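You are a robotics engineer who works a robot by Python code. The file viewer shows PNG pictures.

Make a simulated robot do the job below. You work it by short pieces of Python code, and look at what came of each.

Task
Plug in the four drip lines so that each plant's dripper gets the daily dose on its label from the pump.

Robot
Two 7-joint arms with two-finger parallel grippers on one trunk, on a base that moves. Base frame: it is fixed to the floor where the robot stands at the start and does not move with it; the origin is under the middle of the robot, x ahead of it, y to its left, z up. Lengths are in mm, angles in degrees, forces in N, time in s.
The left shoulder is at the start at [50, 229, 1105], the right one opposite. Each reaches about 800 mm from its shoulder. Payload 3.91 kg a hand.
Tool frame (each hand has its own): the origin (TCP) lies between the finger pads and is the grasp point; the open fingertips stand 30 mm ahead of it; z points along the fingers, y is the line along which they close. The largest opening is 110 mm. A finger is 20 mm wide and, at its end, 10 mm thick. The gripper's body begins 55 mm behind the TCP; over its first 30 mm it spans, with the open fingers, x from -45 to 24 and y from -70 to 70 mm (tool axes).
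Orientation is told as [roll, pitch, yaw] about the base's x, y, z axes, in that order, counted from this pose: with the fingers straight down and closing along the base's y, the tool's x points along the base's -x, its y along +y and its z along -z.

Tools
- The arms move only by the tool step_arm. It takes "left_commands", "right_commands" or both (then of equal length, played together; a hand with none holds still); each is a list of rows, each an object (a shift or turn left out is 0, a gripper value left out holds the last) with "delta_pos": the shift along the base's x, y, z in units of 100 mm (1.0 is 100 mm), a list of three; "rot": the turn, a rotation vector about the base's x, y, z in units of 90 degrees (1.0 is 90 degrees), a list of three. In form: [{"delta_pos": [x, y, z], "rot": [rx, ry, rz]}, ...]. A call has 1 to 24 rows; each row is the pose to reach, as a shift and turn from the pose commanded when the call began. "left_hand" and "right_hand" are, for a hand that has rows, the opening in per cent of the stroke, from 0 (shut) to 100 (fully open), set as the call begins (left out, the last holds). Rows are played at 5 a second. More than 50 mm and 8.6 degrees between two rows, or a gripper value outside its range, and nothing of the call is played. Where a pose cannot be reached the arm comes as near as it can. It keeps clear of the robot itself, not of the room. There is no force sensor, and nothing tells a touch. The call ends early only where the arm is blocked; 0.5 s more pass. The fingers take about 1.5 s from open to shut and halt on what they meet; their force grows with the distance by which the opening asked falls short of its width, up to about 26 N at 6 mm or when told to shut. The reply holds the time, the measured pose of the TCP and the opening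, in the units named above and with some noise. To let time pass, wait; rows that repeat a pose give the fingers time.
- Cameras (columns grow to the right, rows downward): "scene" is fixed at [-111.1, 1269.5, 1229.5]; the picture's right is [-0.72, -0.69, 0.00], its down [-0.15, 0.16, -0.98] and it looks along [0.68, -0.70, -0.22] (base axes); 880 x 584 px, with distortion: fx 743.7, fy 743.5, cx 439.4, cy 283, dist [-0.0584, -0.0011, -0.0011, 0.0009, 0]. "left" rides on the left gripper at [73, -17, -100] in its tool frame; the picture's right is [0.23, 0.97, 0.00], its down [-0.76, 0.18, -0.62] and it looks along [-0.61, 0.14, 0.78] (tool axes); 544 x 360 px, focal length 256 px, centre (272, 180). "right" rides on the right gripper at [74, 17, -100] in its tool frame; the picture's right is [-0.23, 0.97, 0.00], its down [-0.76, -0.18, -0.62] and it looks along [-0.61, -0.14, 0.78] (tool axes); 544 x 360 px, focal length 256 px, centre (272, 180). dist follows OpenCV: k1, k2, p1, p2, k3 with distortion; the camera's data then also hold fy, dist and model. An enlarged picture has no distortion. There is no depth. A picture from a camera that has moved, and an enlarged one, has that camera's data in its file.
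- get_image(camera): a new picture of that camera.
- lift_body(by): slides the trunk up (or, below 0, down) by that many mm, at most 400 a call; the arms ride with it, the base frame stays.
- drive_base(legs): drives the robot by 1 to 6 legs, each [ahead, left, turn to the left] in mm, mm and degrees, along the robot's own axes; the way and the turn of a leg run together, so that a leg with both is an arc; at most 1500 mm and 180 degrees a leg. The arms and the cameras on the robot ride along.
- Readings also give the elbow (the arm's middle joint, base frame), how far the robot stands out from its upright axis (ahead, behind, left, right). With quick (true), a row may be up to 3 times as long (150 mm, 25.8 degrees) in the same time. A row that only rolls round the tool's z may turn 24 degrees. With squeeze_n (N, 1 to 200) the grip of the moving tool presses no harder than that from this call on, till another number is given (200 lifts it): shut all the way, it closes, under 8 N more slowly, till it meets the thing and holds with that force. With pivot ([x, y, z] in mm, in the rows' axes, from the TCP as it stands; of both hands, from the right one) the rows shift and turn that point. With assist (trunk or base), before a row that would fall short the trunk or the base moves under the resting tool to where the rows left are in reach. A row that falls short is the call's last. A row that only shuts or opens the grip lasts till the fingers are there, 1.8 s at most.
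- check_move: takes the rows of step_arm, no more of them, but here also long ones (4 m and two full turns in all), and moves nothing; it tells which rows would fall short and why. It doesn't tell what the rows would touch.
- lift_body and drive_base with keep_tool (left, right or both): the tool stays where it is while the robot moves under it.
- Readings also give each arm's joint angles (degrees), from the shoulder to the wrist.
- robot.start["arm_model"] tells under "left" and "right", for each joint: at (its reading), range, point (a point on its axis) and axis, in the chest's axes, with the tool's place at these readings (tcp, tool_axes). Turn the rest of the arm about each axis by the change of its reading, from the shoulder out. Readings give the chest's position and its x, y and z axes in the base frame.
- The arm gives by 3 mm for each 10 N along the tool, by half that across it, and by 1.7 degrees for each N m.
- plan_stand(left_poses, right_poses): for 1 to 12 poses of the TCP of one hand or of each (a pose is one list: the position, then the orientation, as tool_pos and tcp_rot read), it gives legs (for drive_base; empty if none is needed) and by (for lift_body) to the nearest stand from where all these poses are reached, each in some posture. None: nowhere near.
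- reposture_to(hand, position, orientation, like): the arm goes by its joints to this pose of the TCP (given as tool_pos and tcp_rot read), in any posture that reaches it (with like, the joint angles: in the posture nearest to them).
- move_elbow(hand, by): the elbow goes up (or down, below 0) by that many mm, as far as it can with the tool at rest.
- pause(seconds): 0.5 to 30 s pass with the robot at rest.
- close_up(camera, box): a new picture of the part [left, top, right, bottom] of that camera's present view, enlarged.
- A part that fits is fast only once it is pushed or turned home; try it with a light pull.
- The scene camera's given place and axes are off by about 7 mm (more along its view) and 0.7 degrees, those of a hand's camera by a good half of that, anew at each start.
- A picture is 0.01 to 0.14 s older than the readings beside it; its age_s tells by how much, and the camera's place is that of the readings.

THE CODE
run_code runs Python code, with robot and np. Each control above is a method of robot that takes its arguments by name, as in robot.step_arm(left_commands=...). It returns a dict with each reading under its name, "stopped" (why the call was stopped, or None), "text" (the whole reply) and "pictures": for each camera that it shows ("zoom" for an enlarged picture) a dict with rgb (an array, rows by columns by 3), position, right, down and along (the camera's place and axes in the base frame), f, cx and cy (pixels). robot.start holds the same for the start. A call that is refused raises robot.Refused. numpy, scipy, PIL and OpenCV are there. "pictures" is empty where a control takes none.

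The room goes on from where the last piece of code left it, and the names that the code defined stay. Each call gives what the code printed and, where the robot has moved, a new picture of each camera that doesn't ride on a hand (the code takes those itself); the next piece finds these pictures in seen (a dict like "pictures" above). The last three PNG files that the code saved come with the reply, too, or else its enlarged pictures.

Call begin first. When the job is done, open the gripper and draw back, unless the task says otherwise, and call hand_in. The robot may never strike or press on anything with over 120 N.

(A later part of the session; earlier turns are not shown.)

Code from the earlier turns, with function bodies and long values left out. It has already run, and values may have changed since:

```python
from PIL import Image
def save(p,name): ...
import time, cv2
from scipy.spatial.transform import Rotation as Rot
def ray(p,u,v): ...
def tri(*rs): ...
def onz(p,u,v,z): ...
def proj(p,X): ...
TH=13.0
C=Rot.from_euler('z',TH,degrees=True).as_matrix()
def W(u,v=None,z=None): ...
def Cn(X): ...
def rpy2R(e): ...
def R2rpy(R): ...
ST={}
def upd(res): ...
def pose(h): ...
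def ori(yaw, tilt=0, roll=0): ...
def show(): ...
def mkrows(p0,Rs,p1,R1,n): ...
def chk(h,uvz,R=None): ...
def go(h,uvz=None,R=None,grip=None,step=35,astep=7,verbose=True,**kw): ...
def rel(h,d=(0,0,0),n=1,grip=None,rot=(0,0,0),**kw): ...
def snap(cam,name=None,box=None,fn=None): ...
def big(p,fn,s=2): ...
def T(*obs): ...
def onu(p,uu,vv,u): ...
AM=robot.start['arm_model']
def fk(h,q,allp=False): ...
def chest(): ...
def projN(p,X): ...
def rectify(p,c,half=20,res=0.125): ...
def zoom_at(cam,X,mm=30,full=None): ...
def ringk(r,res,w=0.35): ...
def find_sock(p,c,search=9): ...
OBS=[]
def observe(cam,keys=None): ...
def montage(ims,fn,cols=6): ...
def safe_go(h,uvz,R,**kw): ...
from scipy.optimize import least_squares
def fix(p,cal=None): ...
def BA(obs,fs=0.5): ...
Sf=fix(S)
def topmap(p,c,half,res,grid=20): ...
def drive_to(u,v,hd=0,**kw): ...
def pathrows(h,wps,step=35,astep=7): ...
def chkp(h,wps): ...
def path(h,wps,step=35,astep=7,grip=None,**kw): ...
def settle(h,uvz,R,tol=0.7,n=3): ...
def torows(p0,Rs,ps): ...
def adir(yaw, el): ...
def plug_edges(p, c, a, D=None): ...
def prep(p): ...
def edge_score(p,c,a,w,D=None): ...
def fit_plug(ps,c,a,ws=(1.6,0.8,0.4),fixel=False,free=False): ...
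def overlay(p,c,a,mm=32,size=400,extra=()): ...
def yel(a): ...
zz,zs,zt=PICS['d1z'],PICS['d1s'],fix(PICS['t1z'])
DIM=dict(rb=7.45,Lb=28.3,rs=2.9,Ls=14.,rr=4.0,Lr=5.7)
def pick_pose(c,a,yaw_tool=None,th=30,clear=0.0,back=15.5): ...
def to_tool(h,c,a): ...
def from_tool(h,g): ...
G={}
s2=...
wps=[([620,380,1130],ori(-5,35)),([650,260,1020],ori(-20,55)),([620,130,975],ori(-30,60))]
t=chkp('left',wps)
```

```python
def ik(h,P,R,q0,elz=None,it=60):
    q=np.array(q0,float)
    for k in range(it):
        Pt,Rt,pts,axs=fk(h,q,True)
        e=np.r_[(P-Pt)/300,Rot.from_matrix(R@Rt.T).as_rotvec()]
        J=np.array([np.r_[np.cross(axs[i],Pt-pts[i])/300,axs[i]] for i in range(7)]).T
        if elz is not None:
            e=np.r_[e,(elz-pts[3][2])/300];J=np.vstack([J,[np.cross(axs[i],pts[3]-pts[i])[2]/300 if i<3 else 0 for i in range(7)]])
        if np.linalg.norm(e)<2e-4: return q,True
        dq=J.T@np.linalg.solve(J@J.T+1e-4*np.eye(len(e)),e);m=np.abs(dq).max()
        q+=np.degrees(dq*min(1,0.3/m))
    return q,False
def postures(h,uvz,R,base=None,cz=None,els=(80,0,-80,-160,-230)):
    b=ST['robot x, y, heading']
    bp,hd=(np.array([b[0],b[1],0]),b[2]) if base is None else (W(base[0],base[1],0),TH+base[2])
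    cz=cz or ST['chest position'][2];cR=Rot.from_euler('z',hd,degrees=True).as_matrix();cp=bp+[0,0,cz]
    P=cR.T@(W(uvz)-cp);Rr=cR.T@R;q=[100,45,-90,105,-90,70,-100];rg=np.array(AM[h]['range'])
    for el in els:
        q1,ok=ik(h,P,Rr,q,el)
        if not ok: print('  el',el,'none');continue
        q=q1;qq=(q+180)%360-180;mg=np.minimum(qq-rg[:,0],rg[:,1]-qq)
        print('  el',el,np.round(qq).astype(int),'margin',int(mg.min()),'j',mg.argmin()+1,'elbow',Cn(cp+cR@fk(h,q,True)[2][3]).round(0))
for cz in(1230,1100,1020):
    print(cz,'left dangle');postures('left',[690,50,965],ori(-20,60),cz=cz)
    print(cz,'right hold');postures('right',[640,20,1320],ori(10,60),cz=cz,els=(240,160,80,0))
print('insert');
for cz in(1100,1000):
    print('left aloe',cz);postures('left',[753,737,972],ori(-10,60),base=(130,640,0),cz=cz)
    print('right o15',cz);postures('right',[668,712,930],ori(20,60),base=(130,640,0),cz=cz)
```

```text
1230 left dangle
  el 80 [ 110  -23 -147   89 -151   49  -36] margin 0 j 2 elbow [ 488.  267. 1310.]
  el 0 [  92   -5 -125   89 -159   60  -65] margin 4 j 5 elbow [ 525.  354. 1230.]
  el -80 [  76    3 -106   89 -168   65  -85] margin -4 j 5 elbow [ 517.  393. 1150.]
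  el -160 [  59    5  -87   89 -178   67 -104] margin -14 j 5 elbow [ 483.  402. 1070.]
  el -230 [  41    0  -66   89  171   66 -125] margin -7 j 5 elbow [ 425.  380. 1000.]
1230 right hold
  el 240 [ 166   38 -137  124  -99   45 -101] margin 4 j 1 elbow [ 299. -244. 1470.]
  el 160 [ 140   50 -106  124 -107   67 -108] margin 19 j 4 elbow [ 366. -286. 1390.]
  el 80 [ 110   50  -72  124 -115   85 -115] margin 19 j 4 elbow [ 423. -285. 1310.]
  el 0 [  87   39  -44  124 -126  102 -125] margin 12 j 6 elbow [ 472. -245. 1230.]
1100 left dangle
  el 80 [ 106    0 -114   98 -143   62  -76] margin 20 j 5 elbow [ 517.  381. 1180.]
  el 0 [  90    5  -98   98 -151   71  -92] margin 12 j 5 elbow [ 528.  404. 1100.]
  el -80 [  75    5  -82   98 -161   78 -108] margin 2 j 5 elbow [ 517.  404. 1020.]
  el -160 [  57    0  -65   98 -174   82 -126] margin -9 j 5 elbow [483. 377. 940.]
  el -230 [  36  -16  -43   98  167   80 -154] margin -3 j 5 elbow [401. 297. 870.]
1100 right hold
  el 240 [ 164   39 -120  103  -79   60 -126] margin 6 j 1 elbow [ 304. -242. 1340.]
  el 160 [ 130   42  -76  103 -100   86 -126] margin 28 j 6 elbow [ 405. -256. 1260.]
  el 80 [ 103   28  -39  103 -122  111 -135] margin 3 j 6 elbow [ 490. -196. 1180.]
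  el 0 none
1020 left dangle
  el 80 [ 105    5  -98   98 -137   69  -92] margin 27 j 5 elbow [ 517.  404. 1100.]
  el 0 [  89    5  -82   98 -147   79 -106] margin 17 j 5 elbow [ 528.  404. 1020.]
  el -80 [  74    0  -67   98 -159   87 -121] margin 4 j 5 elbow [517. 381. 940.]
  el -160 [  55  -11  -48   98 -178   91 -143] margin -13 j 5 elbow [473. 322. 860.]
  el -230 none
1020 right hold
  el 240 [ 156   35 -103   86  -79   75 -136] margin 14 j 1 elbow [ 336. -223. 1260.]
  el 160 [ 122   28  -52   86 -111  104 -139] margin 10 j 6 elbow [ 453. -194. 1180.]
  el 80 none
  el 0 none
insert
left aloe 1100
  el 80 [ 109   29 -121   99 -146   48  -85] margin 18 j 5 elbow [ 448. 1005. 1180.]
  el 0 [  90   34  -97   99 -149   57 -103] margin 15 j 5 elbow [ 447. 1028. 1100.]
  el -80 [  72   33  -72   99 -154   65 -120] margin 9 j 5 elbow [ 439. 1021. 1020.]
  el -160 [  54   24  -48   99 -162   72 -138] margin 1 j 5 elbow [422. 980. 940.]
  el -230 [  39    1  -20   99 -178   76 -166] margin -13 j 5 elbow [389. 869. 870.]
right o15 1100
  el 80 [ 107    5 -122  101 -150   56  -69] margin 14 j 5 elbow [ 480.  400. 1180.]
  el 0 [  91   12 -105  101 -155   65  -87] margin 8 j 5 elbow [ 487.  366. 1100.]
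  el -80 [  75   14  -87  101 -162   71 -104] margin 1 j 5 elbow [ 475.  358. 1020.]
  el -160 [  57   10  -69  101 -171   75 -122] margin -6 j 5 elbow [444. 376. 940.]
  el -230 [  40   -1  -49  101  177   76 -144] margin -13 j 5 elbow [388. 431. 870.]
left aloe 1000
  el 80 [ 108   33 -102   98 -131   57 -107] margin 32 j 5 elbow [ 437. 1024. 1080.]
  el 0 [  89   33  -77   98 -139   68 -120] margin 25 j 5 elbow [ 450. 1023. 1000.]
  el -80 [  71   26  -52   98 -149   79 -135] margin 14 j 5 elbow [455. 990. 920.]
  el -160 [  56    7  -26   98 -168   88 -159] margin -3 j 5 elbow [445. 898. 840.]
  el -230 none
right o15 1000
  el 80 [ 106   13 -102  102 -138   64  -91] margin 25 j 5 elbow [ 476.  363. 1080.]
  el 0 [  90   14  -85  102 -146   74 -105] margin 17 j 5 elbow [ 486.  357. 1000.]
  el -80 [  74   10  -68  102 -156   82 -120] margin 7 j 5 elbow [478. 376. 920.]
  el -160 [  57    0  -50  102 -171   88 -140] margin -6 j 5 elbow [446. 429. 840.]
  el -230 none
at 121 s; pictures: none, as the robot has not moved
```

```python
upd(robot.lift_body(by=-140,keep_tool='right'));show()
wps=[([620,300,1030],ori(-20,45)),([630,140,975],ori(-40,60))]
t=chkp('left',wps);print(t)
if 'every' in t:
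    path('left',wps,grip=50);upd(robot.pause(seconds=3));show()
    pl=fix(snap('left'));big(pl,'a.png');ps_=fix(snap('scene',box=[440,150,700,330],fn='b.png'));pr=fix(snap('right'));big(pr,'c.png')
```

```text
left uvz [ 520.6  417.8 1086.9] rpyC [  0.1 -30.    0.3] w 109.9 elb [ 320.  680. 1151.] q [ 117   70  -79  137  -85   96 -114]
right uvz [ 639.9   19.6 1321. ] rpyC [  0.4 -60.   10. ] w 13.4 elb [ 348. -254. 1307.] q [ 151   42 -103  102  -87   71 -126]
base [169. 166.] 0.5 chest z 1096.0 t 123.8 stopped None
every row is in reach
left uvz [631.  139.5 975.3] rpyC [  0.2 -60.  -39.9] w 55.0 elb [ 490.  546. 1077.] q [  87   32  -92  123 -148   56 -111]
right uvz [ 639.4   19.1 1320.9] rpyC [  0.4 -59.8   9.8] w 13.4 elb [ 345. -259. 1303.] q [ 151   42 -103  102  -87   71 -126]
base [169. 166.] 0.5 chest z 1093.7 t 129.8 stopped None
at 130 s; pictures: scene, a.png, b.png, c.png
```

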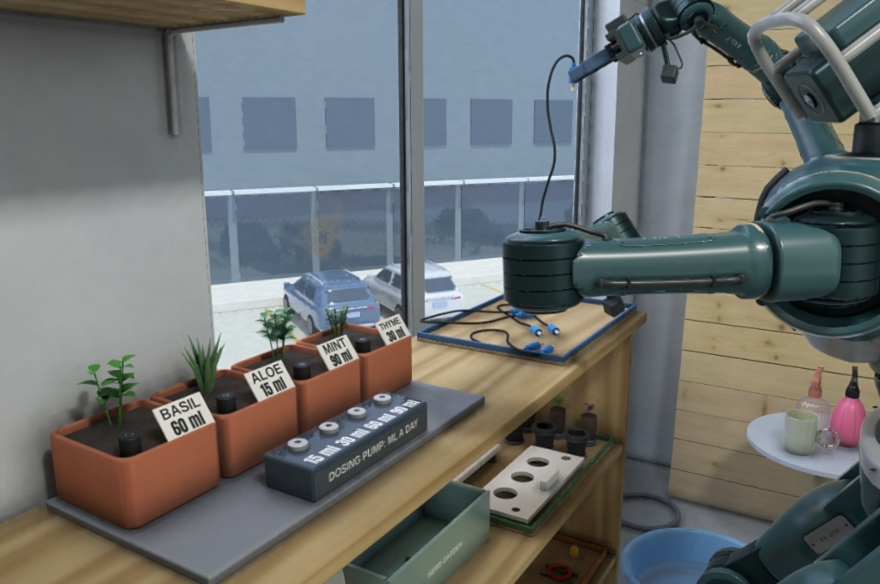

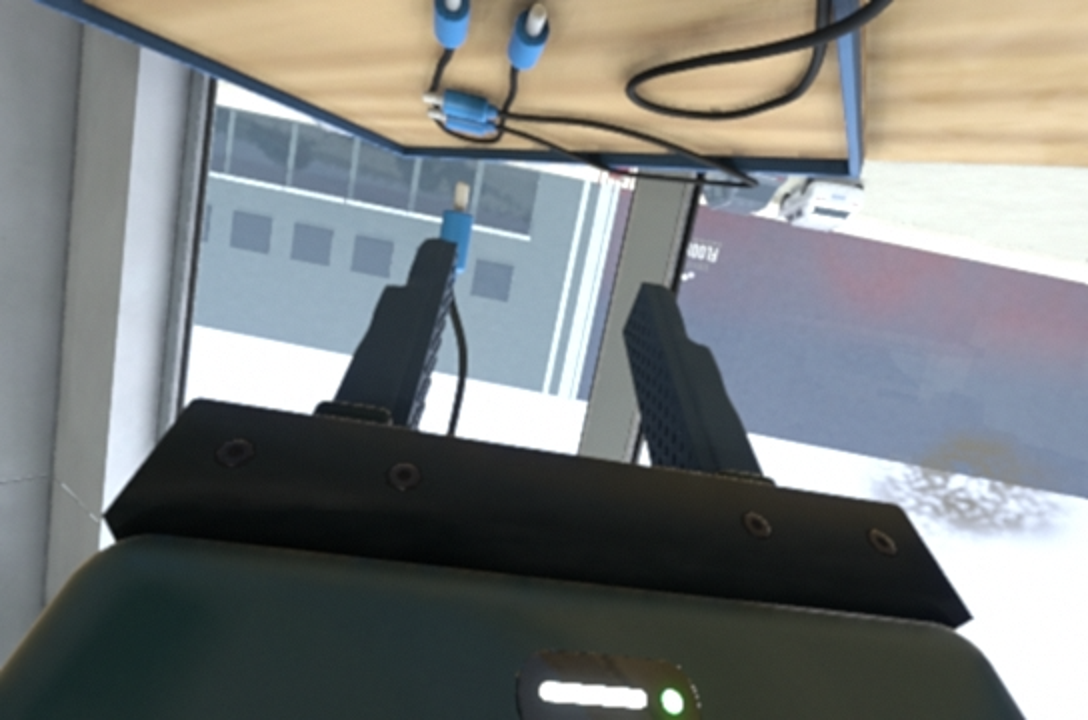

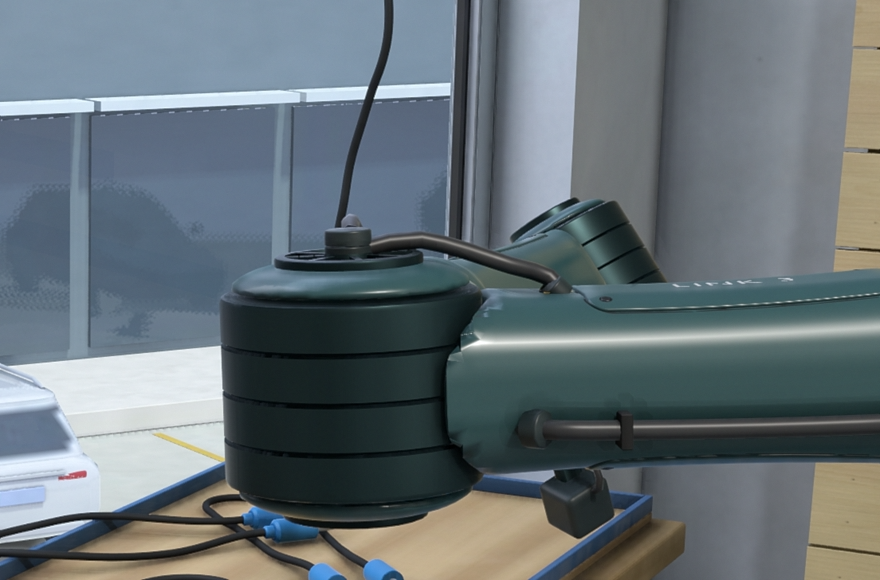

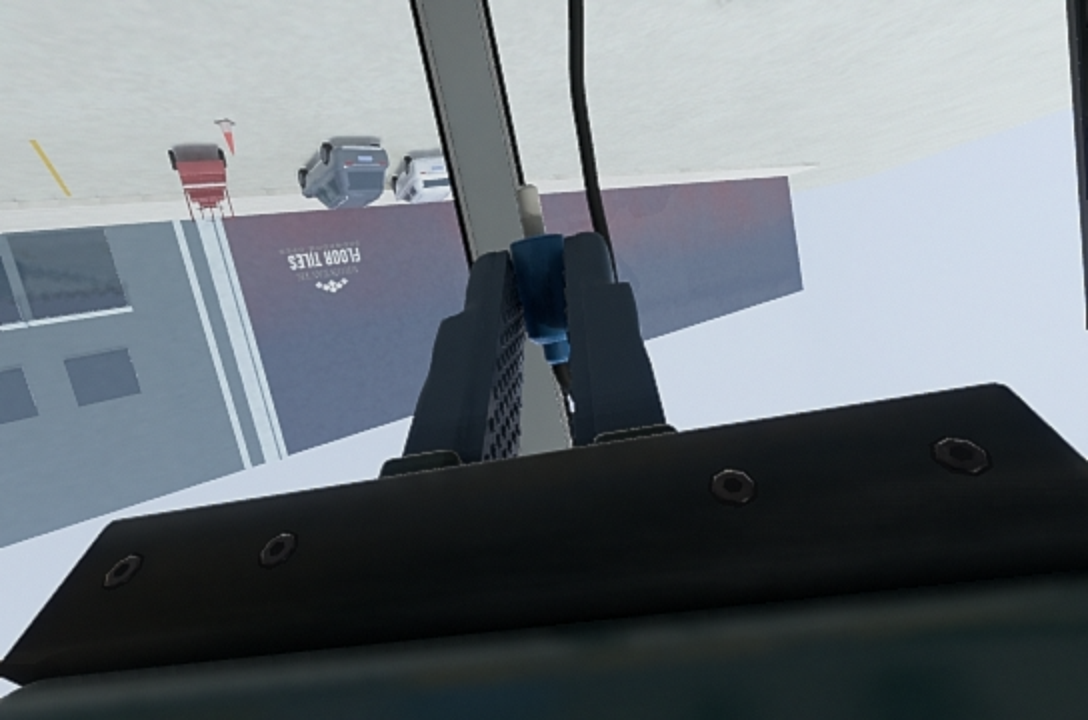

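```python
s2f=fix(s2)
c0,e=T((s2f,388,396),(pl,457/2,211/2));print(c0,e)
za=fix(zoom_at('left',c0+[0,0,10],mm=35))
def grasp_tcp(c,R,g=(10.,0,28.)):   # TCP so that the shoulder centre lies at g in the tool frame
    return c-Cn(R@np.array(g))
Rg=ori(-40,60);Pg=grasp_tcp(c0,Rg);print(Pg)
ap=adir(-40,0)
go('left',Pg-ap*55,Rg);upd(robot.pause(seconds=3));show()
ims=[];zs_=[]
for i in range(3):
    zb=fix(zoom_at('left',c0+[0,0,10],mm=35));zs_.append(zb);upd(robot.pause(seconds=0.5))
c1,a1,sc=fit_plug([za,zb],c0,[0,0,-1],ws=(3,1.6,0.8,0.4));print(c1,a1,sc)
montage([overlay(q,c1,a1) for q in [za]+zs_],'a.png',4)
```

```text
[704.2  28.7 932.6] [0.6, 0.6]
[689.45  41.07 955.26]
left uvz [644.8  77.  955.2] rpyC [ -0.3 -60.2 -40.1] w 55.0 elb [ 513.  484. 1066.] q [  84   20  -93  112 -152   56 -109]
right uvz [ 639.4   19.2 1320.9] rpyC [  0.4 -59.8   9.8] w 13.4 elb [ 348. -256. 1308.] q [ 151   42 -103  103  -87   71 -125]
base [169. 166.] 0.5 chest z 1097.7 t 133.7 stopped None
[700.38  34.15 933.68] [ 0.07 -0.06 -1.  ] [0.32, 0.34]
at 135 s; pictures: scene, a.png
```

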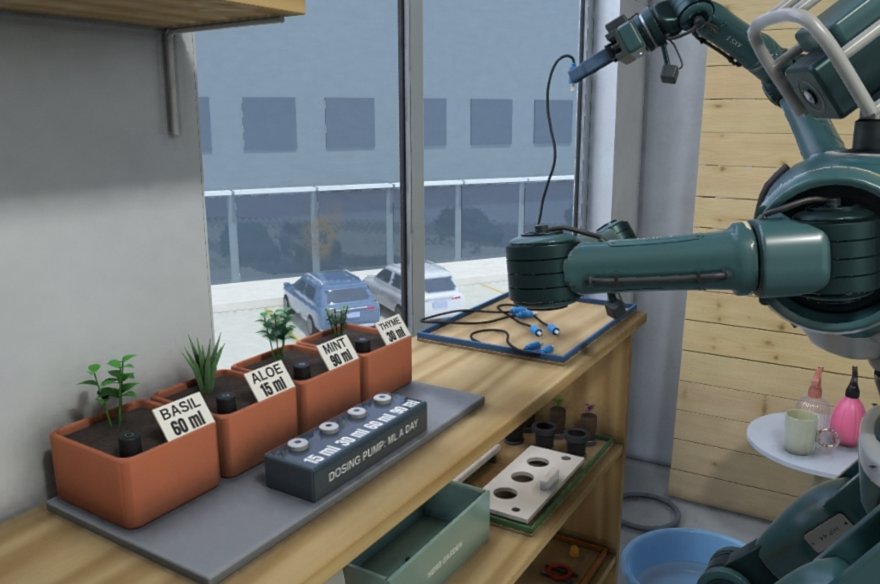

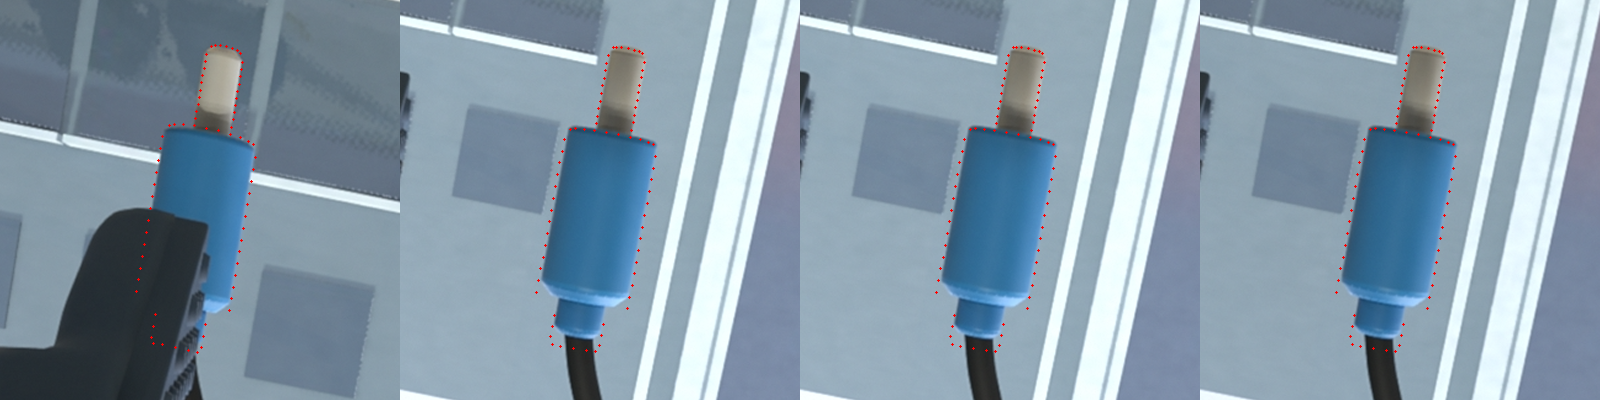

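```python
def edge_search(p,P,N,w):
    s=p['f']/((W(P.mean(0))-p['position'])@p['along'])
    uv=projN(p,P@C.T);n=projN(p,(P+N*0.1)@C.T)-uv;n/=np.linalg.norm(n,axis=1)[:,None]+1e-9
    if 'lab' not in p: prep(p)
    if 'sm' not in p: p['sm']=cv2.GaussianBlur(p['lab'],(0,0),max(0.7,0.12*s))
    st=0.05;t=np.arange(-w-0.3,w+0.3+1e-6,st)
    X=(uv[:,None,:]+n[:,None,:]*t[None,:,None]*s-0.5).astype('float32')
    L=cv2.remap(p['sm'],X[...,0],X[...,1],cv2.INTER_LINEAR,borderMode=cv2.BORDER_REPLICATE)
    k=5;g=np.linalg.norm(L[:,2*k:]-L[:,:-2*k],axis=2);tt=t[k:-k]
    gw=g*np.exp(-0.5*(tt/(w*0.9))**2);j=gw.argmax(1)
    # centre of the peak
    off=np.zeros(len(P));gm=g[np.arange(len(P)),j]
    for i in range(len(P)):
        lo,hi=max(0,j[i]-6),min(len(tt),j[i]+7);ww=np.maximum(g[i,lo:hi]-0.6*gm[i],0)+1e-9;off[i]=(ww*tt[lo:hi]).sum()/ww.sum()
    Hh,Ww=p['rgb'].shape[:2];ins=(uv[:,0]>3)&(uv[:,0]<Ww-3)&(uv[:,1]>3)&(uv[:,1]<Hh-3)
    return uv+n*off[:,None]*s,n,np.clip((gm-4)/14,0,1)*ins,s
def plug_edges(p,c,a,D=None):
    D=D or DIM;o=Cn(p['position']);w=o-c;wa=w@a;e1=w-wa*a;d=np.linalg.norm(e1);e1/=d;e2=np.cross(a,e1)
    P=[];N=[]
    def side(r,t0,t1,n):
        ph=np.arccos(min(0.99,r/d));t=np.linspace(t0,t1,n)[:,None]
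        for s in(1,-1):
            nn=np.cos(ph)*e1+s*np.sin(ph)*e2;P.append(c+a*t+r*nn);N.append(np.tile(nn,(n,1)))
    def arc(r,t,sg,near,n,lim=55):
        ph=np.radians(np.linspace(-lim,lim,n))[:,None];nn=near*np.cos(ph)*e1+np.sin(ph)*e2
        P.append(c+a*t+r*nn);N.append(np.tile(sg*a,(n,1)))
    side(D['rb'],-D['Lb']+3,-1.5,14)
    hid=max(0,-wa/d)*D['rb'];side(D['rs'],min(hid+1,D['Ls']-2),D['Ls']-1.5,10)
    hid=max(0,(wa+D['Lb'])/d)*D['rb'];side(D['rr'],-D['Lb']-D['Lr']+1.2,-D['Lb']-min(hid+1,D['Lr']-1.5),3)
    arc(D['rs']-0.7,D['Ls'],1,1 if wa<D['Ls'] else -1,7)
    arc(D['rb']-0.3,0,1,1,10)
    arc(D['rr']-0.5,-D['Lb']-D['Lr'],-1,1,6)
    return np.vstack(P),np.vstack(N)
def finger_hidden(p,P):
    # true where the sight line to P passes through a finger
    hid=np.zeros(len(P),bool);o=p['position']
    for (tp,R),wd in p.get('hands',[]):
        O=R.T@(o-tp);Q=(P@C.T-tp)@R;D_=Q-O
        for sg in(1,-1):
            for lo,hi in(([-10.5,wd/2+0.2,0],[10.5,wd/2+11,30.5]),([-11.5,wd/2+0.2,-55],[11.5,wd/2+17,3])):
                lo=np.array(lo,float);hi=np.array(hi,float)
                if sg<0: lo[1],hi[1]=-hi[1],-lo[1]
                t1=(lo-O)/(D_+1e-12);t2=(hi-O)/(D_+1e-12);tn=np.minimum(t1,t2).max(1);tf=np.maximum(t1,t2).min(1)
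                hid|=(tn<tf)&(tn<0.997)&(tf>0)
    return hid
_snap=snap
def snap(cam,name=None,box=None,fn=None):
    p=_snap(cam,name,box,fn);p['hands']=[(pose(h),ST[h+'_gripper_width']) for h in('left','right')];return p
def icp(ps,c,a,ws=(3,2,1.5,1,0.7,0.5,0.5),free=False,prior=None,shift=0.0):
    c=np.array(c,float);a=np.array(a,float);a/=np.linalg.norm(a);D=dict(DIM);c00,a00=c.copy(),a.copy();sh=np.zeros((len(ps),2))
    for w in ws:
        tg=[]
        for i,p in enumerate(ps):
            P,N=plug_edges(p,c,a,D);q=dict(p);s=p['f']/((W(c)-p['position'])@p['along']);q['cx']=p['cx']+sh[i,0]*s;q['cy']=p['cy']+sh[i,1]*s
            uv,n,wt,s=edge_search(q,P,N,w)
            for k in('lab','sm'): p[k]=q[k]
            tg.append((uv,n,wt*~finger_hidden(p,P),s))
        e1=np.cross(a,[0,0,1.]) if abs(a[2])<0.9 else np.cross(a,[1.,0,0]);e1/=np.linalg.norm(e1);e2=np.cross(a,e1)
        def un(x):
            aa=a+e1*x[3]/20+e2*x[4]/20;aa/=np.linalg.norm(aa);DD=dict(D)
            if free and w<1.1:
                for i,k in enumerate(DD): DD[k]=D[k]+x[5+i]
            return c+x[:3],aa,DD,(x[11:].reshape(-1,2)+sh if shift else sh)
        def f(x):
            cc,aa,DD,s2=un(x);r=[]
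            for i,(p,(uv,n,wt,s)) in enumerate(zip(ps,tg)):
                P,_=plug_edges(p,cc,aa,DD);e=((projN(p,P@C.T)+s2[i]*s-uv)*n).sum(1)/s/max(0.12,w*0.2)
                r.append(wt*np.sign(e)*np.sqrt(np.log1p(e*e)))
            r.append((cc-c00)/15);r.append((aa-a00)/0.25);r.append(x[5:11]*0.5)
            if shift: r.append(s2.ravel()/shift)
            if prior: r.append(prior(cc,aa))
            return np.concatenate(r)
        s_=least_squares(f,np.zeros(11+(2*len(ps) if shift else 0)),max_nfev=15,diff_step=None,x_scale=1.0);c,a,D,sh=un(s_.x)
    qual=[]
    for i,(p,(uv,n,wt,s)) in enumerate(zip(ps,tg)):
        P,_=plug_edges(p,c,a,D);e=((projN(p,P@C.T)+sh[i]*s-uv)*n).sum(1)/s;qual.append(int(((np.abs(e)<0.25)*(wt>0.3)).sum()))
    if free: print({k:round(float(v),2) for k,v in D.items()})
    if shift: print('shifts',sh.round(1).tolist())
    return c,a,qual
t0=time.time()
cD,aD,ql=icp([zz,zs,zt],[667.5,-100.3,853.2],adir(-12,0),ws=(2,1.5,1,0.7,0.5,0.5),free=True,shift=1.0);print(cD,yel(aD),ql,time.time()-t0)
c1,a1,ql=icp([zb],c0,[0,0,-1]);print(c1,a1,ql)
c1,a1,ql=icp([za,zb],c0,[0,0,-1],free=True,shift=0.5);print(c1,a1,ql)
montage([overlay(q,c1,a1) for q in [za,zb]]+[overlay(zz,cD,aD)],'a.png',3)
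```

```text
{'rb': 7.5, 'Lb': 27.11, 'rs': 2.94, 'Ls': 13.8, 'rr': 4.05, 'Lr': 7.04}
shifts [[-0.9, -1.2], [0.4, 0.8], [-0.3, -0.8]]
[ 667.01 -100.79  853.87] [-11.9   0.3] [77, 54, 54] 1.6609234809875488
[706.23  30.29 932.67] [ 0.   -0.01 -1.  ] [74]
{'rb': 7.28, 'Lb': 28.27, 'rs': 2.95, 'Ls': 13.76, 'rr': 3.84, 'Lr': 5.17}
shifts [[-0.4, 0.2], [0.4, -0.1]]
[702.79  32.19 932.97] [-0.   -0.01 -1.  ] [60, 74]
at 135 s; pictures: a.png
```

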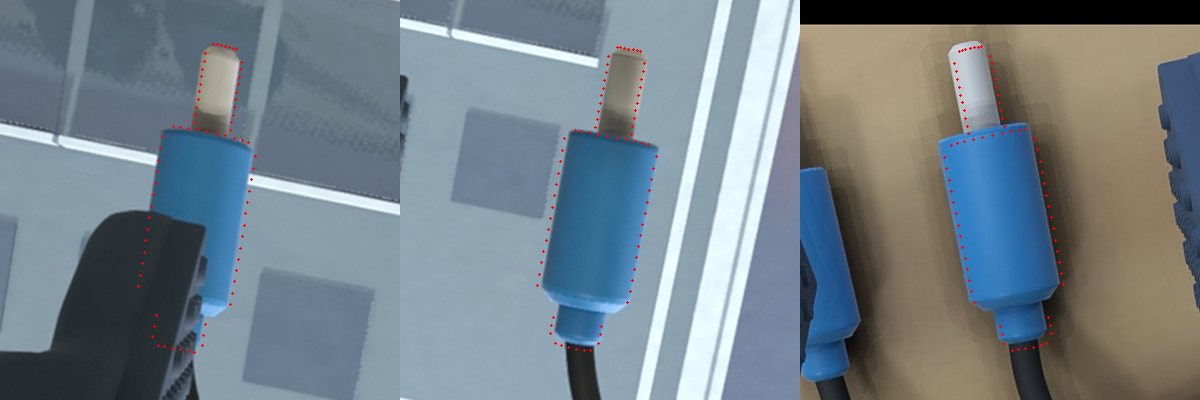

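```python
DIM=dict(rb=7.47,Lb=28.0,rs=2.97,Ls=13.9,rr=4.0,Lr=5.9)
c1,a1,ql=icp([za,zb],c0,[0,0,-1],shift=0.5);print(c1,a1,ql)
GD=(15.8,0,29.)
Pg=grasp_tcp(c1,Rg,GD)
go('left',Pg,Rg,step=12,grip=30);print(settle('left',Pg,Rg))
zc=fix(zoom_at('left',c1+[0,0,10],mm=32))
c2,a2,ql=icp([zc],c1,a1);print(c2,a2,ql,to_tool('left',c2,a2))
montage([overlay(zc,c2,a2,size=500)],'a.png',1)
```

```text
shifts [[-0.7, -0.0], [0.7, 0.1]]
[705.45  30.09 932.67] [-0.   -0.01 -1.  ] [60, 75]
off by 3.4 0.2  42.2, -102.8, 102.6, -87.2, 71.0, -125.4]
right_elbow: [396.8, -171.0, 1307.8]
left joints allow a turn about the tool's z of: [130.0, -330.0]
trunk travel left (down, up): [-317.0, 186.0]
robot x, y, heading: [127.5, 199.6, 13.5]
stands out: [565.0, 295.0, 322.0, 490.0]
chest position: [128.4, 195.8, 1097.7]
chest axes: [[0.9715, 0.237, -0.0001], [-0.237, 0.9715, 0.0002], [0.0002, -0.0002, 1.0]]
[-0.71  1.53 -0.74]
[706.29  31.74 933.69] [ 0.02 -0.02 -1.  ] [37] (array([16.4 ,  2.67, 27.24]), array([0.85, 0.  , 0.53]))
at 139 s; pictures: scene, a.png
```

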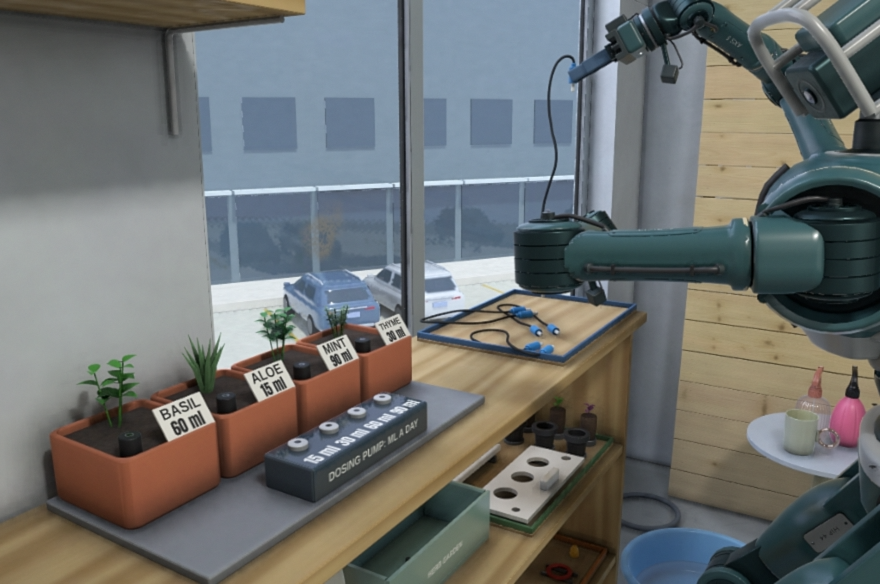

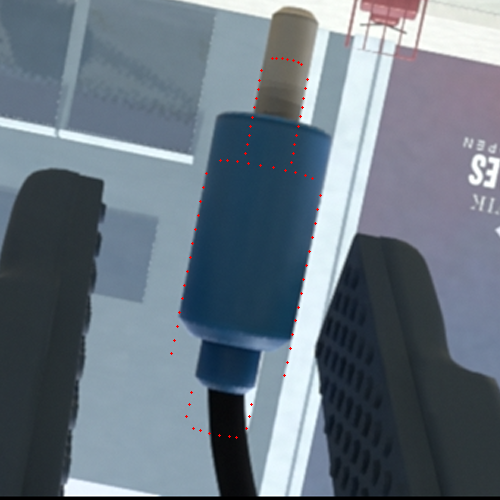

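```python
show();upd(robot.pause(seconds=1));show()
zc=fix(zoom_at('left',c1+[0,0,5],mm=34))
c2,a2,ql=icp([zc],c1+[0,0,-6],a1);print(c2,a2,ql,to_tool('left',c2,a2))
def camtool(z):
    tp,R=z['tool'];r=z['raw'];return R.T@(r['position']-tp),R.T@r['along']*100,R.T@r['right']*100
for q in(za,zb,zc): print(camtool(q))
montage([overlay(zc,c2,a2,size=500)],'a.png',1)
```

```text
left uvz [693.   39.6 961.6] rpyC [ -0.1 -59.7 -40.4] w 32.6 elb [ 520.  443. 1074.] q [  86   12  -93   98 -147   50 -114]
right uvz [ 639.4   19.2 1320.9] rpyC [  0.4 -59.8   9.8] w 13.4 elb [ 348. -256. 1308.] q [ 151   42 -103  103  -87   71 -125]
base [169. 166.] 0.5 chest z 1097.7 t 139.1 stopped None
left uvz [693.   39.7 961.6] rpyC [ -0.1 -59.7 -40.4] w 32.6 elb [ 520.  443. 1074.] q [  86   12  -93   98 -147   50 -114]
right uvz [ 639.4   19.2 1320.9] rpyC [  0.4 -59.8   9.8] w 13.4 elb [ 348. -256. 1308.] q [ 151   42 -103  103  -87   71 -125]
base [169. 166.] 0.5 chest z 1097.7 t 140.1 stopped None
[705.46  32.2  927.66] [-0.02  0.01 -1.  ] [72] (array([22.05,  2.39, 29.52]), array([ 0.87, -0.  ,  0.49]))
(array([ 73.76, -17.99, -98.23]), array([-60.68,  13.9 ,  78.27]), array([22.77, 97.37,  0.36]))
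(array([ 73.48, -16.8 , -97.22]), array([-60.89,  14.28,  78.02]), array([22.73, 97.38, -0.09]))
(array([  74.84,  -18.49, -100.09]), array([-60.74,  14.4 ,  78.13]), array([22.72, 97.38, -0.28]))
at 140 s; pictures: scene, a.png
```

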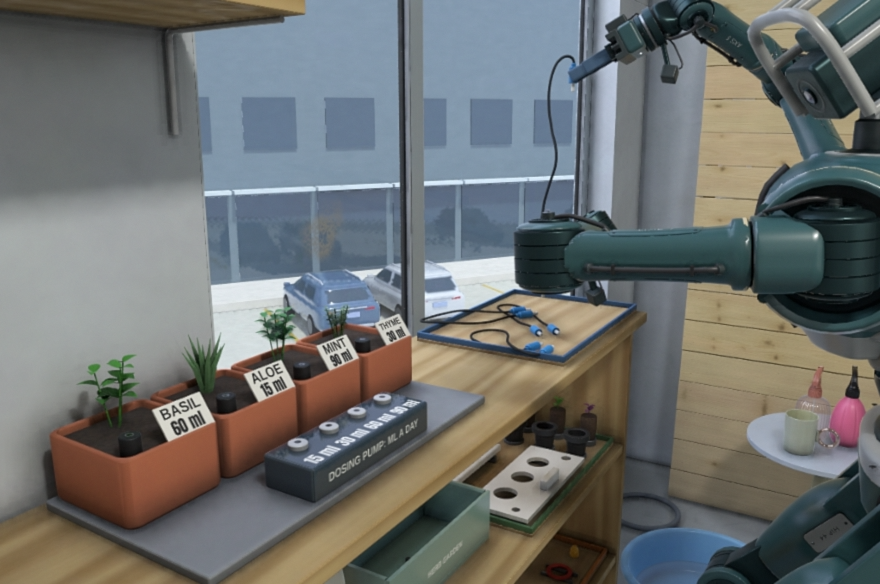

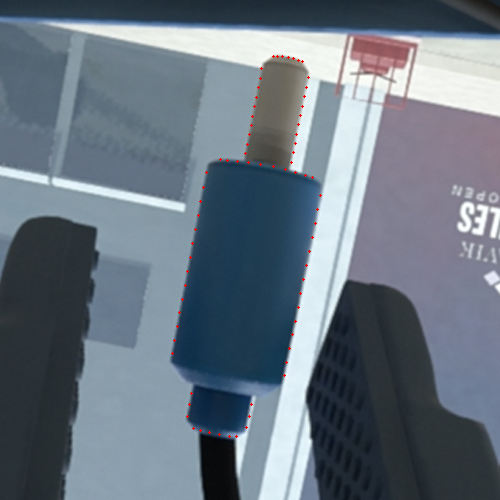

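```python
seenp=set();rows=[]
for o in OBS:
    key=tuple(o['p']['position'])
    if key in seenp: continue
    seenp.add(key);tp,R=o['p']['tool'];print(o['cam'],R.T@(o['p']['position']-tp),R.T@o['p']['along']*100)
def fkpose(h):
    cp,cR=chest();P,Rt=fk(h,ST[h+'_joint angles']);return cp+cR@P,cR@Rt
for i in range(4):
    upd(robot.step_arm(left_commands=[{'delta_pos':[0,0,0]}]));q=snap('left')
    print('tool',Cn(pose('left')[0]),'fk',Cn(fkpose('left')[0]),'cam',Cn(q['position']),'chest',ST['chest position'],'right',Cn(pose('right')[0]),ST['left_joint angles'])
cr,ar=from_tool('right',G['right'])
z1=fix(zoom_at('right',cr-ar*10,mm=32));z2=fix(zoom_at('scene',cr-ar*10,mm=32,full=Sf))
cr,ar,ql=icp([z1,z2],cr,ar,shift=1.0);print(cr,ar,ql,to_tool('right',cr,ar))
zc=fix(zoom_at('left',c1+[0,0,5],mm=34));c2,a2,ql=icp([zc],c2,a2);print(c2,a2,ql)
montage([overlay(z1,cr,ar),overlay(z2,cr,ar),overlay(zc,c2,a2)],'a.png',3)
```

```text
left [ 73.62 -17.12 -99.44] [-60.7   14.17  78.2 ]
left [ 73.51 -18.07 -99.67] [-60.7   14.26  78.18]
left [ 72.49 -17.34 -98.81] [-60.7   14.02  78.22]
left [ 75.24 -18.   -99.17] [-60.69  14.03  78.23]
left [ 73.98 -15.33 -99.18] [-60.84  14.    78.11]
left [ 74.23 -17.09 -99.46] [-60.65  14.29  78.22]
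left [ 72.77 -18.34 -98.06] [-60.63  14.24  78.24]
right [  72.72   17.36 -101.48] [-60.69 -14.3   78.18]
right [  71.37   15.12 -101.49] [-60.61 -14.21  78.26]
right [  73.65   17.43 -101.5 ] [-60.72 -14.07  78.19]
right [  72.3    18.28 -101.96] [-60.75 -14.23  78.14]
tool [693.    39.73 961.6 ] fk [691.62  39.62 961.19] cam [586.54 106.28 947.5 ] chest [128.2, 196.0, 1097.7] right [ 639.4    19.16 1320.9 ] [85.7, 12.4, -92.6, 98.1, -146.8, 50.5, -114.0]
tool [693.1   39.71 961.6 ] fk [691.71  39.6  961.19] cam [586.54 106.28 947.5 ] chest [128.3, 196.0, 1097.7] right [ 639.4    19.16 1320.9 ] [85.7, 12.4, -92.6, 98.1, -146.8, 50.5, -114.0]
tool [693.    39.73 961.6 ] fk [691.95  39.6  962.01] cam [586.54 106.28 947.5 ] chest [128.3, 196.0, 1097.7] right [ 639.4    19.16 1320.9 ] [85.8, 12.4, -92.6, 98.1, -146.8, 50.5, -114.0]
tool [693.    39.73 961.6 ] fk [691.85  39.62 962.01] cam [586.54 106.28 947.5 ] chest [128.2, 196.0, 1097.7] right [ 639.37   19.06 1320.9 ] [85.8, 12.4, -92.6, 98.1, -146.8, 50.5, -114.0]
shifts [[0.3, 0.5], [1.0, 1.0]]
[ 664.87   22.84 1296.07] [ 0.01  0.   -1.  ] [31, 52] (array([ 8.5 , -0.86, 34.76]), array([ 0.86, -0.  ,  0.51]))
[705.6   32.12 927.64] [-0.02  0.01 -1.  ] [72]
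at 141 s; pictures: scene, a.png
```

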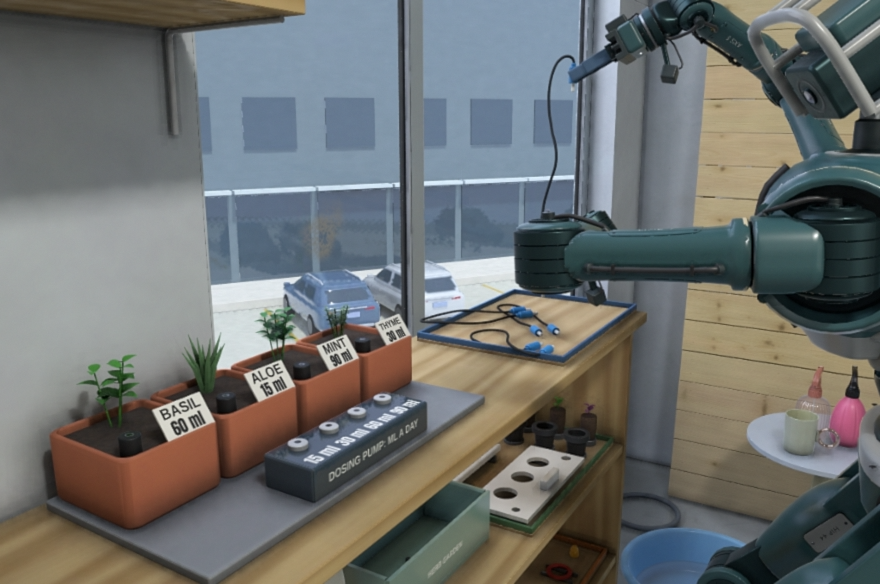

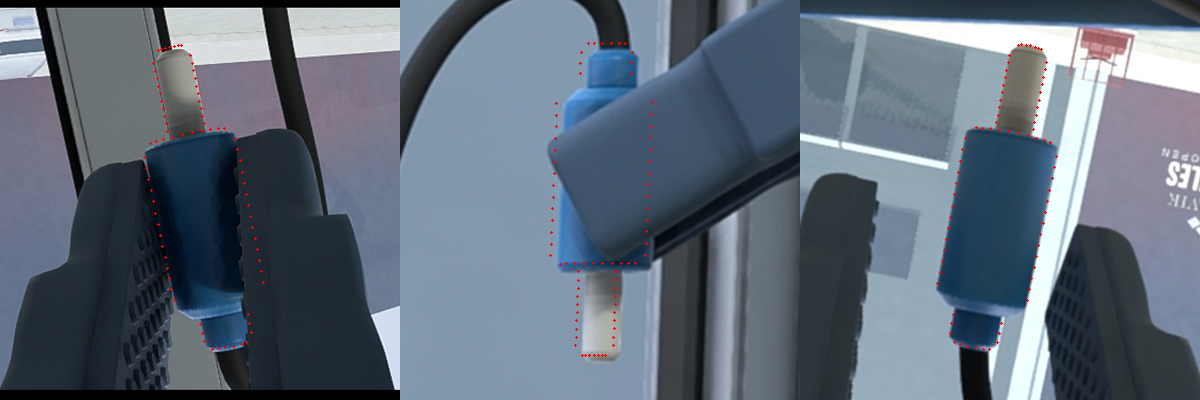

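```python
def orth(M):
    U,_,Vt=np.linalg.svd(M);return U@Vt
CT={}
for h,pos in(('left',[73.5,-17.2,-99.5]),('right',[73.3,17.0,-100.5])):
    Ms=[o['p']['tool'][1].T@np.stack([o['p']['right'],o['p']['down'],o['p']['along']],1) for o in OBS if o['cam']==h]
    CT[h]=(np.array(pos),orth(np.mean(Ms,0)))
def pic_tool(p):
    r=p.get('raw',p);M=orth(np.stack([r['right'],r['down'],r['along']],1));R=M@CT[r['cam']][1].T
    return r['position']-R@CT[r['cam']][0],R
TP={}
def rpose(h): return np.array(ST[h+'_tool_pos'],float),rpy2R(ST[h+'_tcp_rot'])
def pose(h):
    key=(ST['clock'],tuple(ST[h+'_tool_pos']))
    if h not in TP or TP[h][0]!=key:
        p=dict(robot.get_image(camera=h)['pictures'][h]);p['cam']=h;TP[h]=(key,pic_tool(p))
    return TP[h][1]
log=[]
for d in ([0,0,-2],[0,0,-2],[0,0,-1]):
    p0=Cn(pose('left')[0]);rel('left',d);print(d,Cn(pose('left')[0])-p0,Cn(rpose('left')[0])-Cn(pose('left')[0]))
zc=fix(zoom_at('left',c2+[0,0,8],mm=34));c2,a2,ql=icp([zc],c2,a2);print(c2,a2,ql,to_tool('left',c2,a2))
Pg=grasp_tcp(c2,Rg,GD);go('left',Pg,Rg);print(settle('left',Pg,Rg))
zc=fix(zoom_at('left',c2+[0,0,8],mm=34));c2,a2,ql=icp([zc],c2,a2);print(c2,a2,ql,to_tool('left',c2,a2))
```

```text
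[0, 0, -2] [-0.19  0.   -2.17] [0.47 1.46 0.16]
[0, 0, -2] [ 0.86  0.24 -1.55] [ 0.13 -0.55 -0.19]
[0, 0, -1] [ 0.67 -0.65 -1.47] [-1.74  0.69  0.47]
[705.64  32.43 927.76] [-0.01  0.   -1.  ] [73] (array([16.85,  2.96, 26.42]), array([ 0.87, -0.  ,  0.5 ]))
[-1.21  0.21  0.76]
[706.62  31.41 927.48] [-0.03  0.02 -1.  ] [74] (array([15.07, -0.73, 29.12]), array([ 0.88, -0.01,  0.47]))
at 146 s; pictures: scene, 303_zoom.png, 316_zoom.png
```

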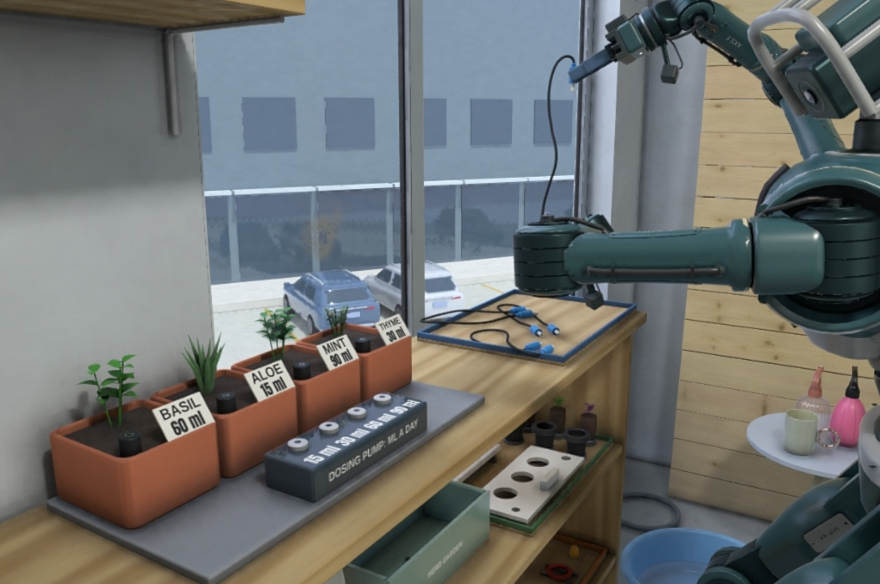

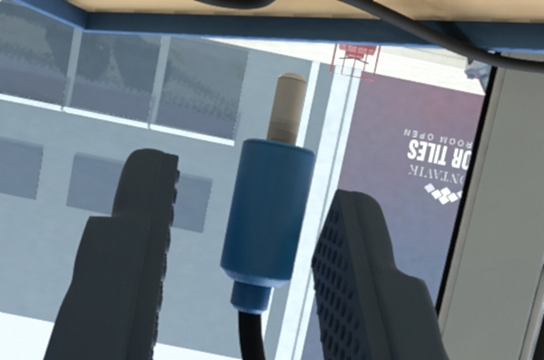

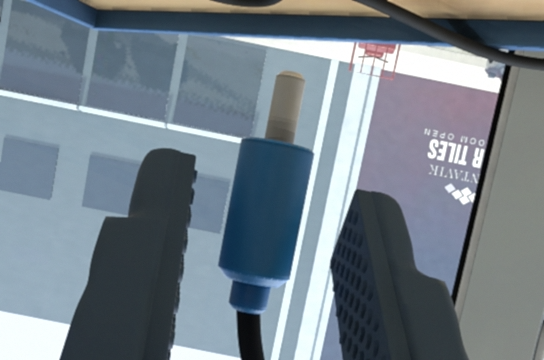

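```python
rel('left',grip=19);rel('left',grip=0);upd(robot.pause(seconds=0.5))
zc=fix(zoom_at('left',c2+[0,0,8],mm=34));c2,a2,ql=icp([zc],c2,a2);G['left']=to_tool('left',c2,a2);print(c2,a2,ql,G['left'],ST['left_gripper_width'])
im1=overlay(zc,c2,a2)
path('left',[([690,120,1030],ori(-35,60))],step=20)
wps=[([680,-40,1200],ori(25,60)),([690,-70,1060],ori(35,60))]
t=chkp('right',wps);print(t)
if 'every' in t: path('right',wps,step=20)
upd(robot.pause(seconds=1));show()
l_=fix(snap('left'));r_=fix(snap('right'));Image.fromarray(np.hstack([l_['rgb'],r_['rgb']])).save('b.png');montage([im1],'a.png',1)
```

```text
[704.4   33.13 927.68] [ 0.    0.01 -1.  ] [46] (array([15.53,  0.74, 27.44]), array([0.86, 0.01, 0.5 ])) 13.5
every row is in reach
left uvz [ 690.   119.3 1032.2] rpyC [  0.8 -60.1 -35.9] w 13.5 elb [ 504.  512. 1116.] q [  93   25  -89  110 -138   56 -116]
right uvz [ 690.3  -69.7 1058.3] rpyC [  0.  -60.1  34.7] w 13.4 elb [ 324. -356. 1149.] q [ 120   73 -114  118  -95   32 -163]
base [169. 166.] 0.5 chest z 1098.8 t 154.0 stopped None
at 154 s; pictures: scene, b.png, a.png
```

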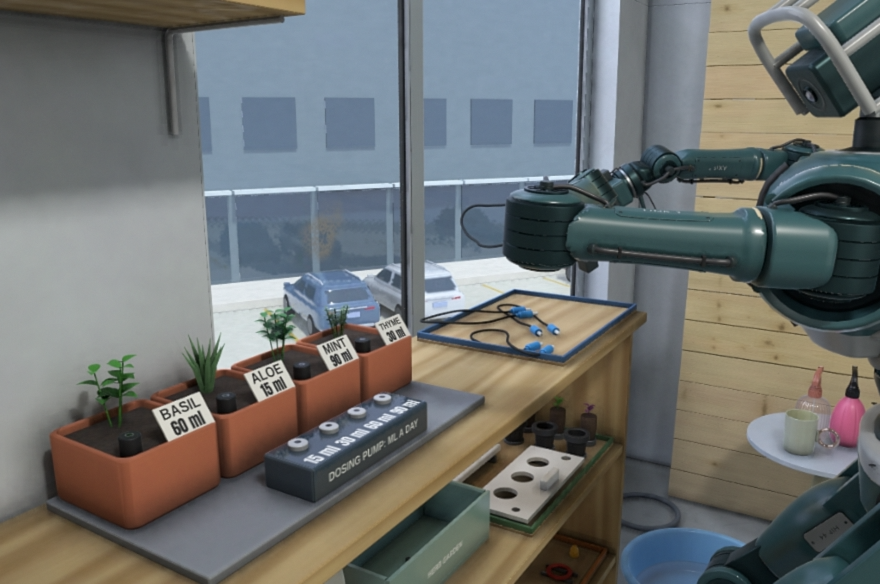

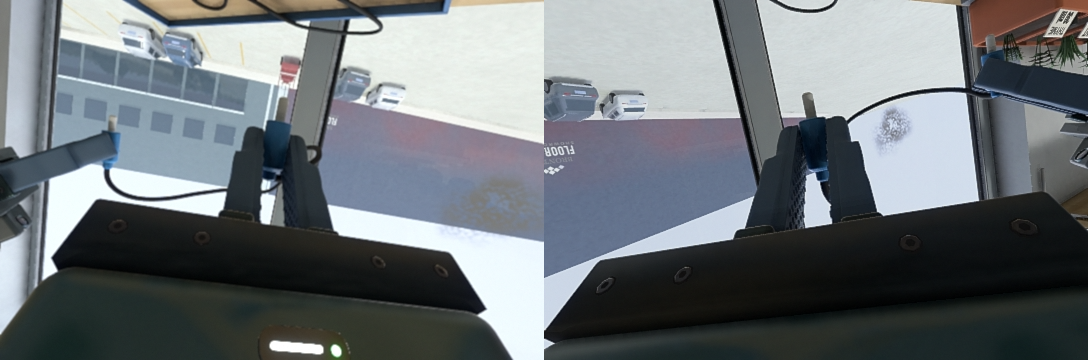

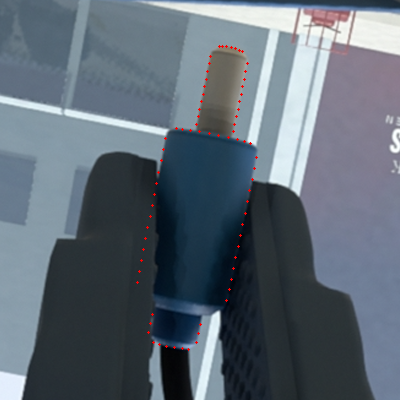

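```python
def measure_grasp(h,others,show_=True):
    c,a=from_tool(h,G[h]);ps=[fix(zoom_at(h,c-a*10,mm=32))]
    for o in others:
        z=zoom_at(o,c-a*10,mm=32,full=Sf if o=='scene' else None)
        if z is not None: ps.append(fix(z))
    # the own camera is the reference: the others may shift
    c,a,ql=icp(ps,c,a,shift=0.7)
    g=to_tool(h,c,a);print(h,'shoulder',g[0],'axis',g[1]*100,'tip',g[0]+g[1]*DIM['Ls'],'angle',np.degrees(np.arctan2(g[1][0],g[1][2])).round(1),ql)
    return g,[overlay(p,c,a,size=360) for p in ps]
gl,i1=measure_grasp('left',['right']);gr,i2=measure_grasp('right',['left']);montage(i1+i2,'a.png',4)
```

```text
shifts [[-1.2, -0.1], [-0.6, -0.3]]
left shoulder [15.23  2.07 28.39] axis [85.67 -0.03 51.58] tip [27.14  2.07 35.56] angle 58.9 [51, 52]
shifts [[-0.5, -0.6], [-1.9, 0.2]]
right shoulder [10.07  1.1  32.9 ] axis [86.21 -0.39 50.68] tip [22.06  1.04 39.95] angle 59.5 [46, 57]
at 154 s; pictures: a.png
```

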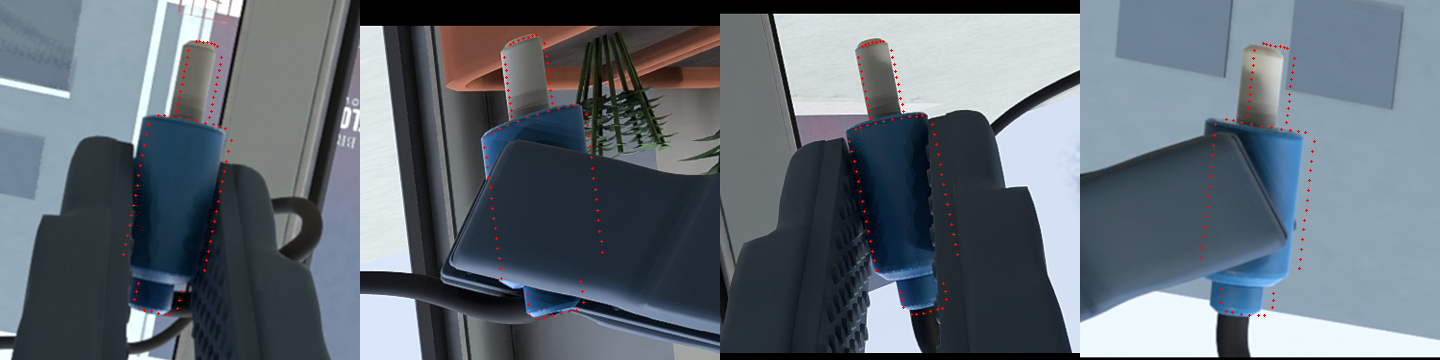

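```python
gl,i1=measure_grasp('left',[]);gr,i2=measure_grasp('right',[]);G['left']=gl;G['right']=gr
montage(i1+i2,'a.png',2)
for base,cz in(((110,600,0),1020),((140,640,0),1000)):
    print(base,cz)
    print('L aloe');postures('left',[760,745,970],ori(-25,60),base=base,cz=cz,els=(120,60,0))
    print('R wait');postures('right',[660,560,1030],ori(30,55),base=base,cz=cz,els=(120,60,0))
    print('R o15');postures('right',[670,708,925],ori(25,60),base=base,cz=cz,els=(120,60,0))
```

```text
shifts [[-0.0, 0.0]]
left shoulder [15.33  0.87 28.03] axis [86.92 -0.31 49.45] tip [27.41  0.82 34.91] angle 60.4 [52]
shifts [[0.0, 0.1]]
right shoulder [10.48  0.6  33.93] axis [86.12 -0.32 50.82] tip [22.45  0.55 40.99] angle 59.5 [46]
(110, 600, 0) 1020
L aloe
  el 120 [ 120   37 -126   92 -113   22 -125] margin 20 j 3 elbow [ 388. 1002. 1140.]
  el 60 [ 105   42 -104   92 -115   34 -136] margin 35 j 7 elbow [ 395. 1023. 1080.]
  el 0 [  89   43  -81   92 -120   45 -145] margin 26 j 7 elbow [ 401. 1025. 1020.]
R wait
  el 120 [ 118   35 -102  106 -110   49 -125] margin 38 j 4 elbow [ 397.  210. 1140.]
  el 60 [ 103   35  -83  106 -115   61 -130] margin 38 j 4 elbow [ 417.  208. 1080.]
  el 0 [  88   32  -66  106 -122   72 -137] margin 34 j 7 elbow [ 433.  222. 1020.]
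R o15
  el 120 [ 114    3 -118   93 -136   47  -82] margin 25 j 2 elbow [ 447.  373. 1140.]
  el 60 [ 102    8 -104   93 -140   56  -95] margin 23 j 5 elbow [ 464.  349. 1080.]
  el 0 [  90    9  -90   93 -146   63 -107] margin 17 j 5 elbow [ 469.  342. 1020.]
(140, 640, 0) 1000
L aloe
  el 120 [ 120   37 -118   98 -119   32 -118] margin 28 j 3 elbow [ 420. 1040. 1120.]
  el 60 [ 105   41  -98   98 -121   43 -129] margin 42 j 5 elbow [ 431. 1056. 1060.]
  el 0 [  89   40  -77   98 -125   53 -138] margin 34 j 7 elbow [ 440. 1053. 1000.]
R wait
  el 120 [ 121   44 -100  113 -105   51 -128] margin 30 j 4 elbow [ 396.  212. 1120.]
  el 60 [ 104   44  -79  113 -111   64 -133] margin 30 j 4 elbow [ 421.  212. 1060.]
  el 0 [  88   39  -60  113 -117   76 -139] margin 30 j 4 elbow [ 442.  229. 1000.]
R o15
  el 120 [ 114   13 -112  105 -137   53  -85] margin 26 j 5 elbow [ 472.  359. 1120.]
  el 60 [ 102   16  -99  105 -141   62  -97] margin 23 j 5 elbow [ 487.  342. 1060.]
  el 0 [  90   17  -86  105 -145   69 -107] margin 18 j 5 elbow [ 492.  340. 1000.]
at 154 s; pictures: a.png
```

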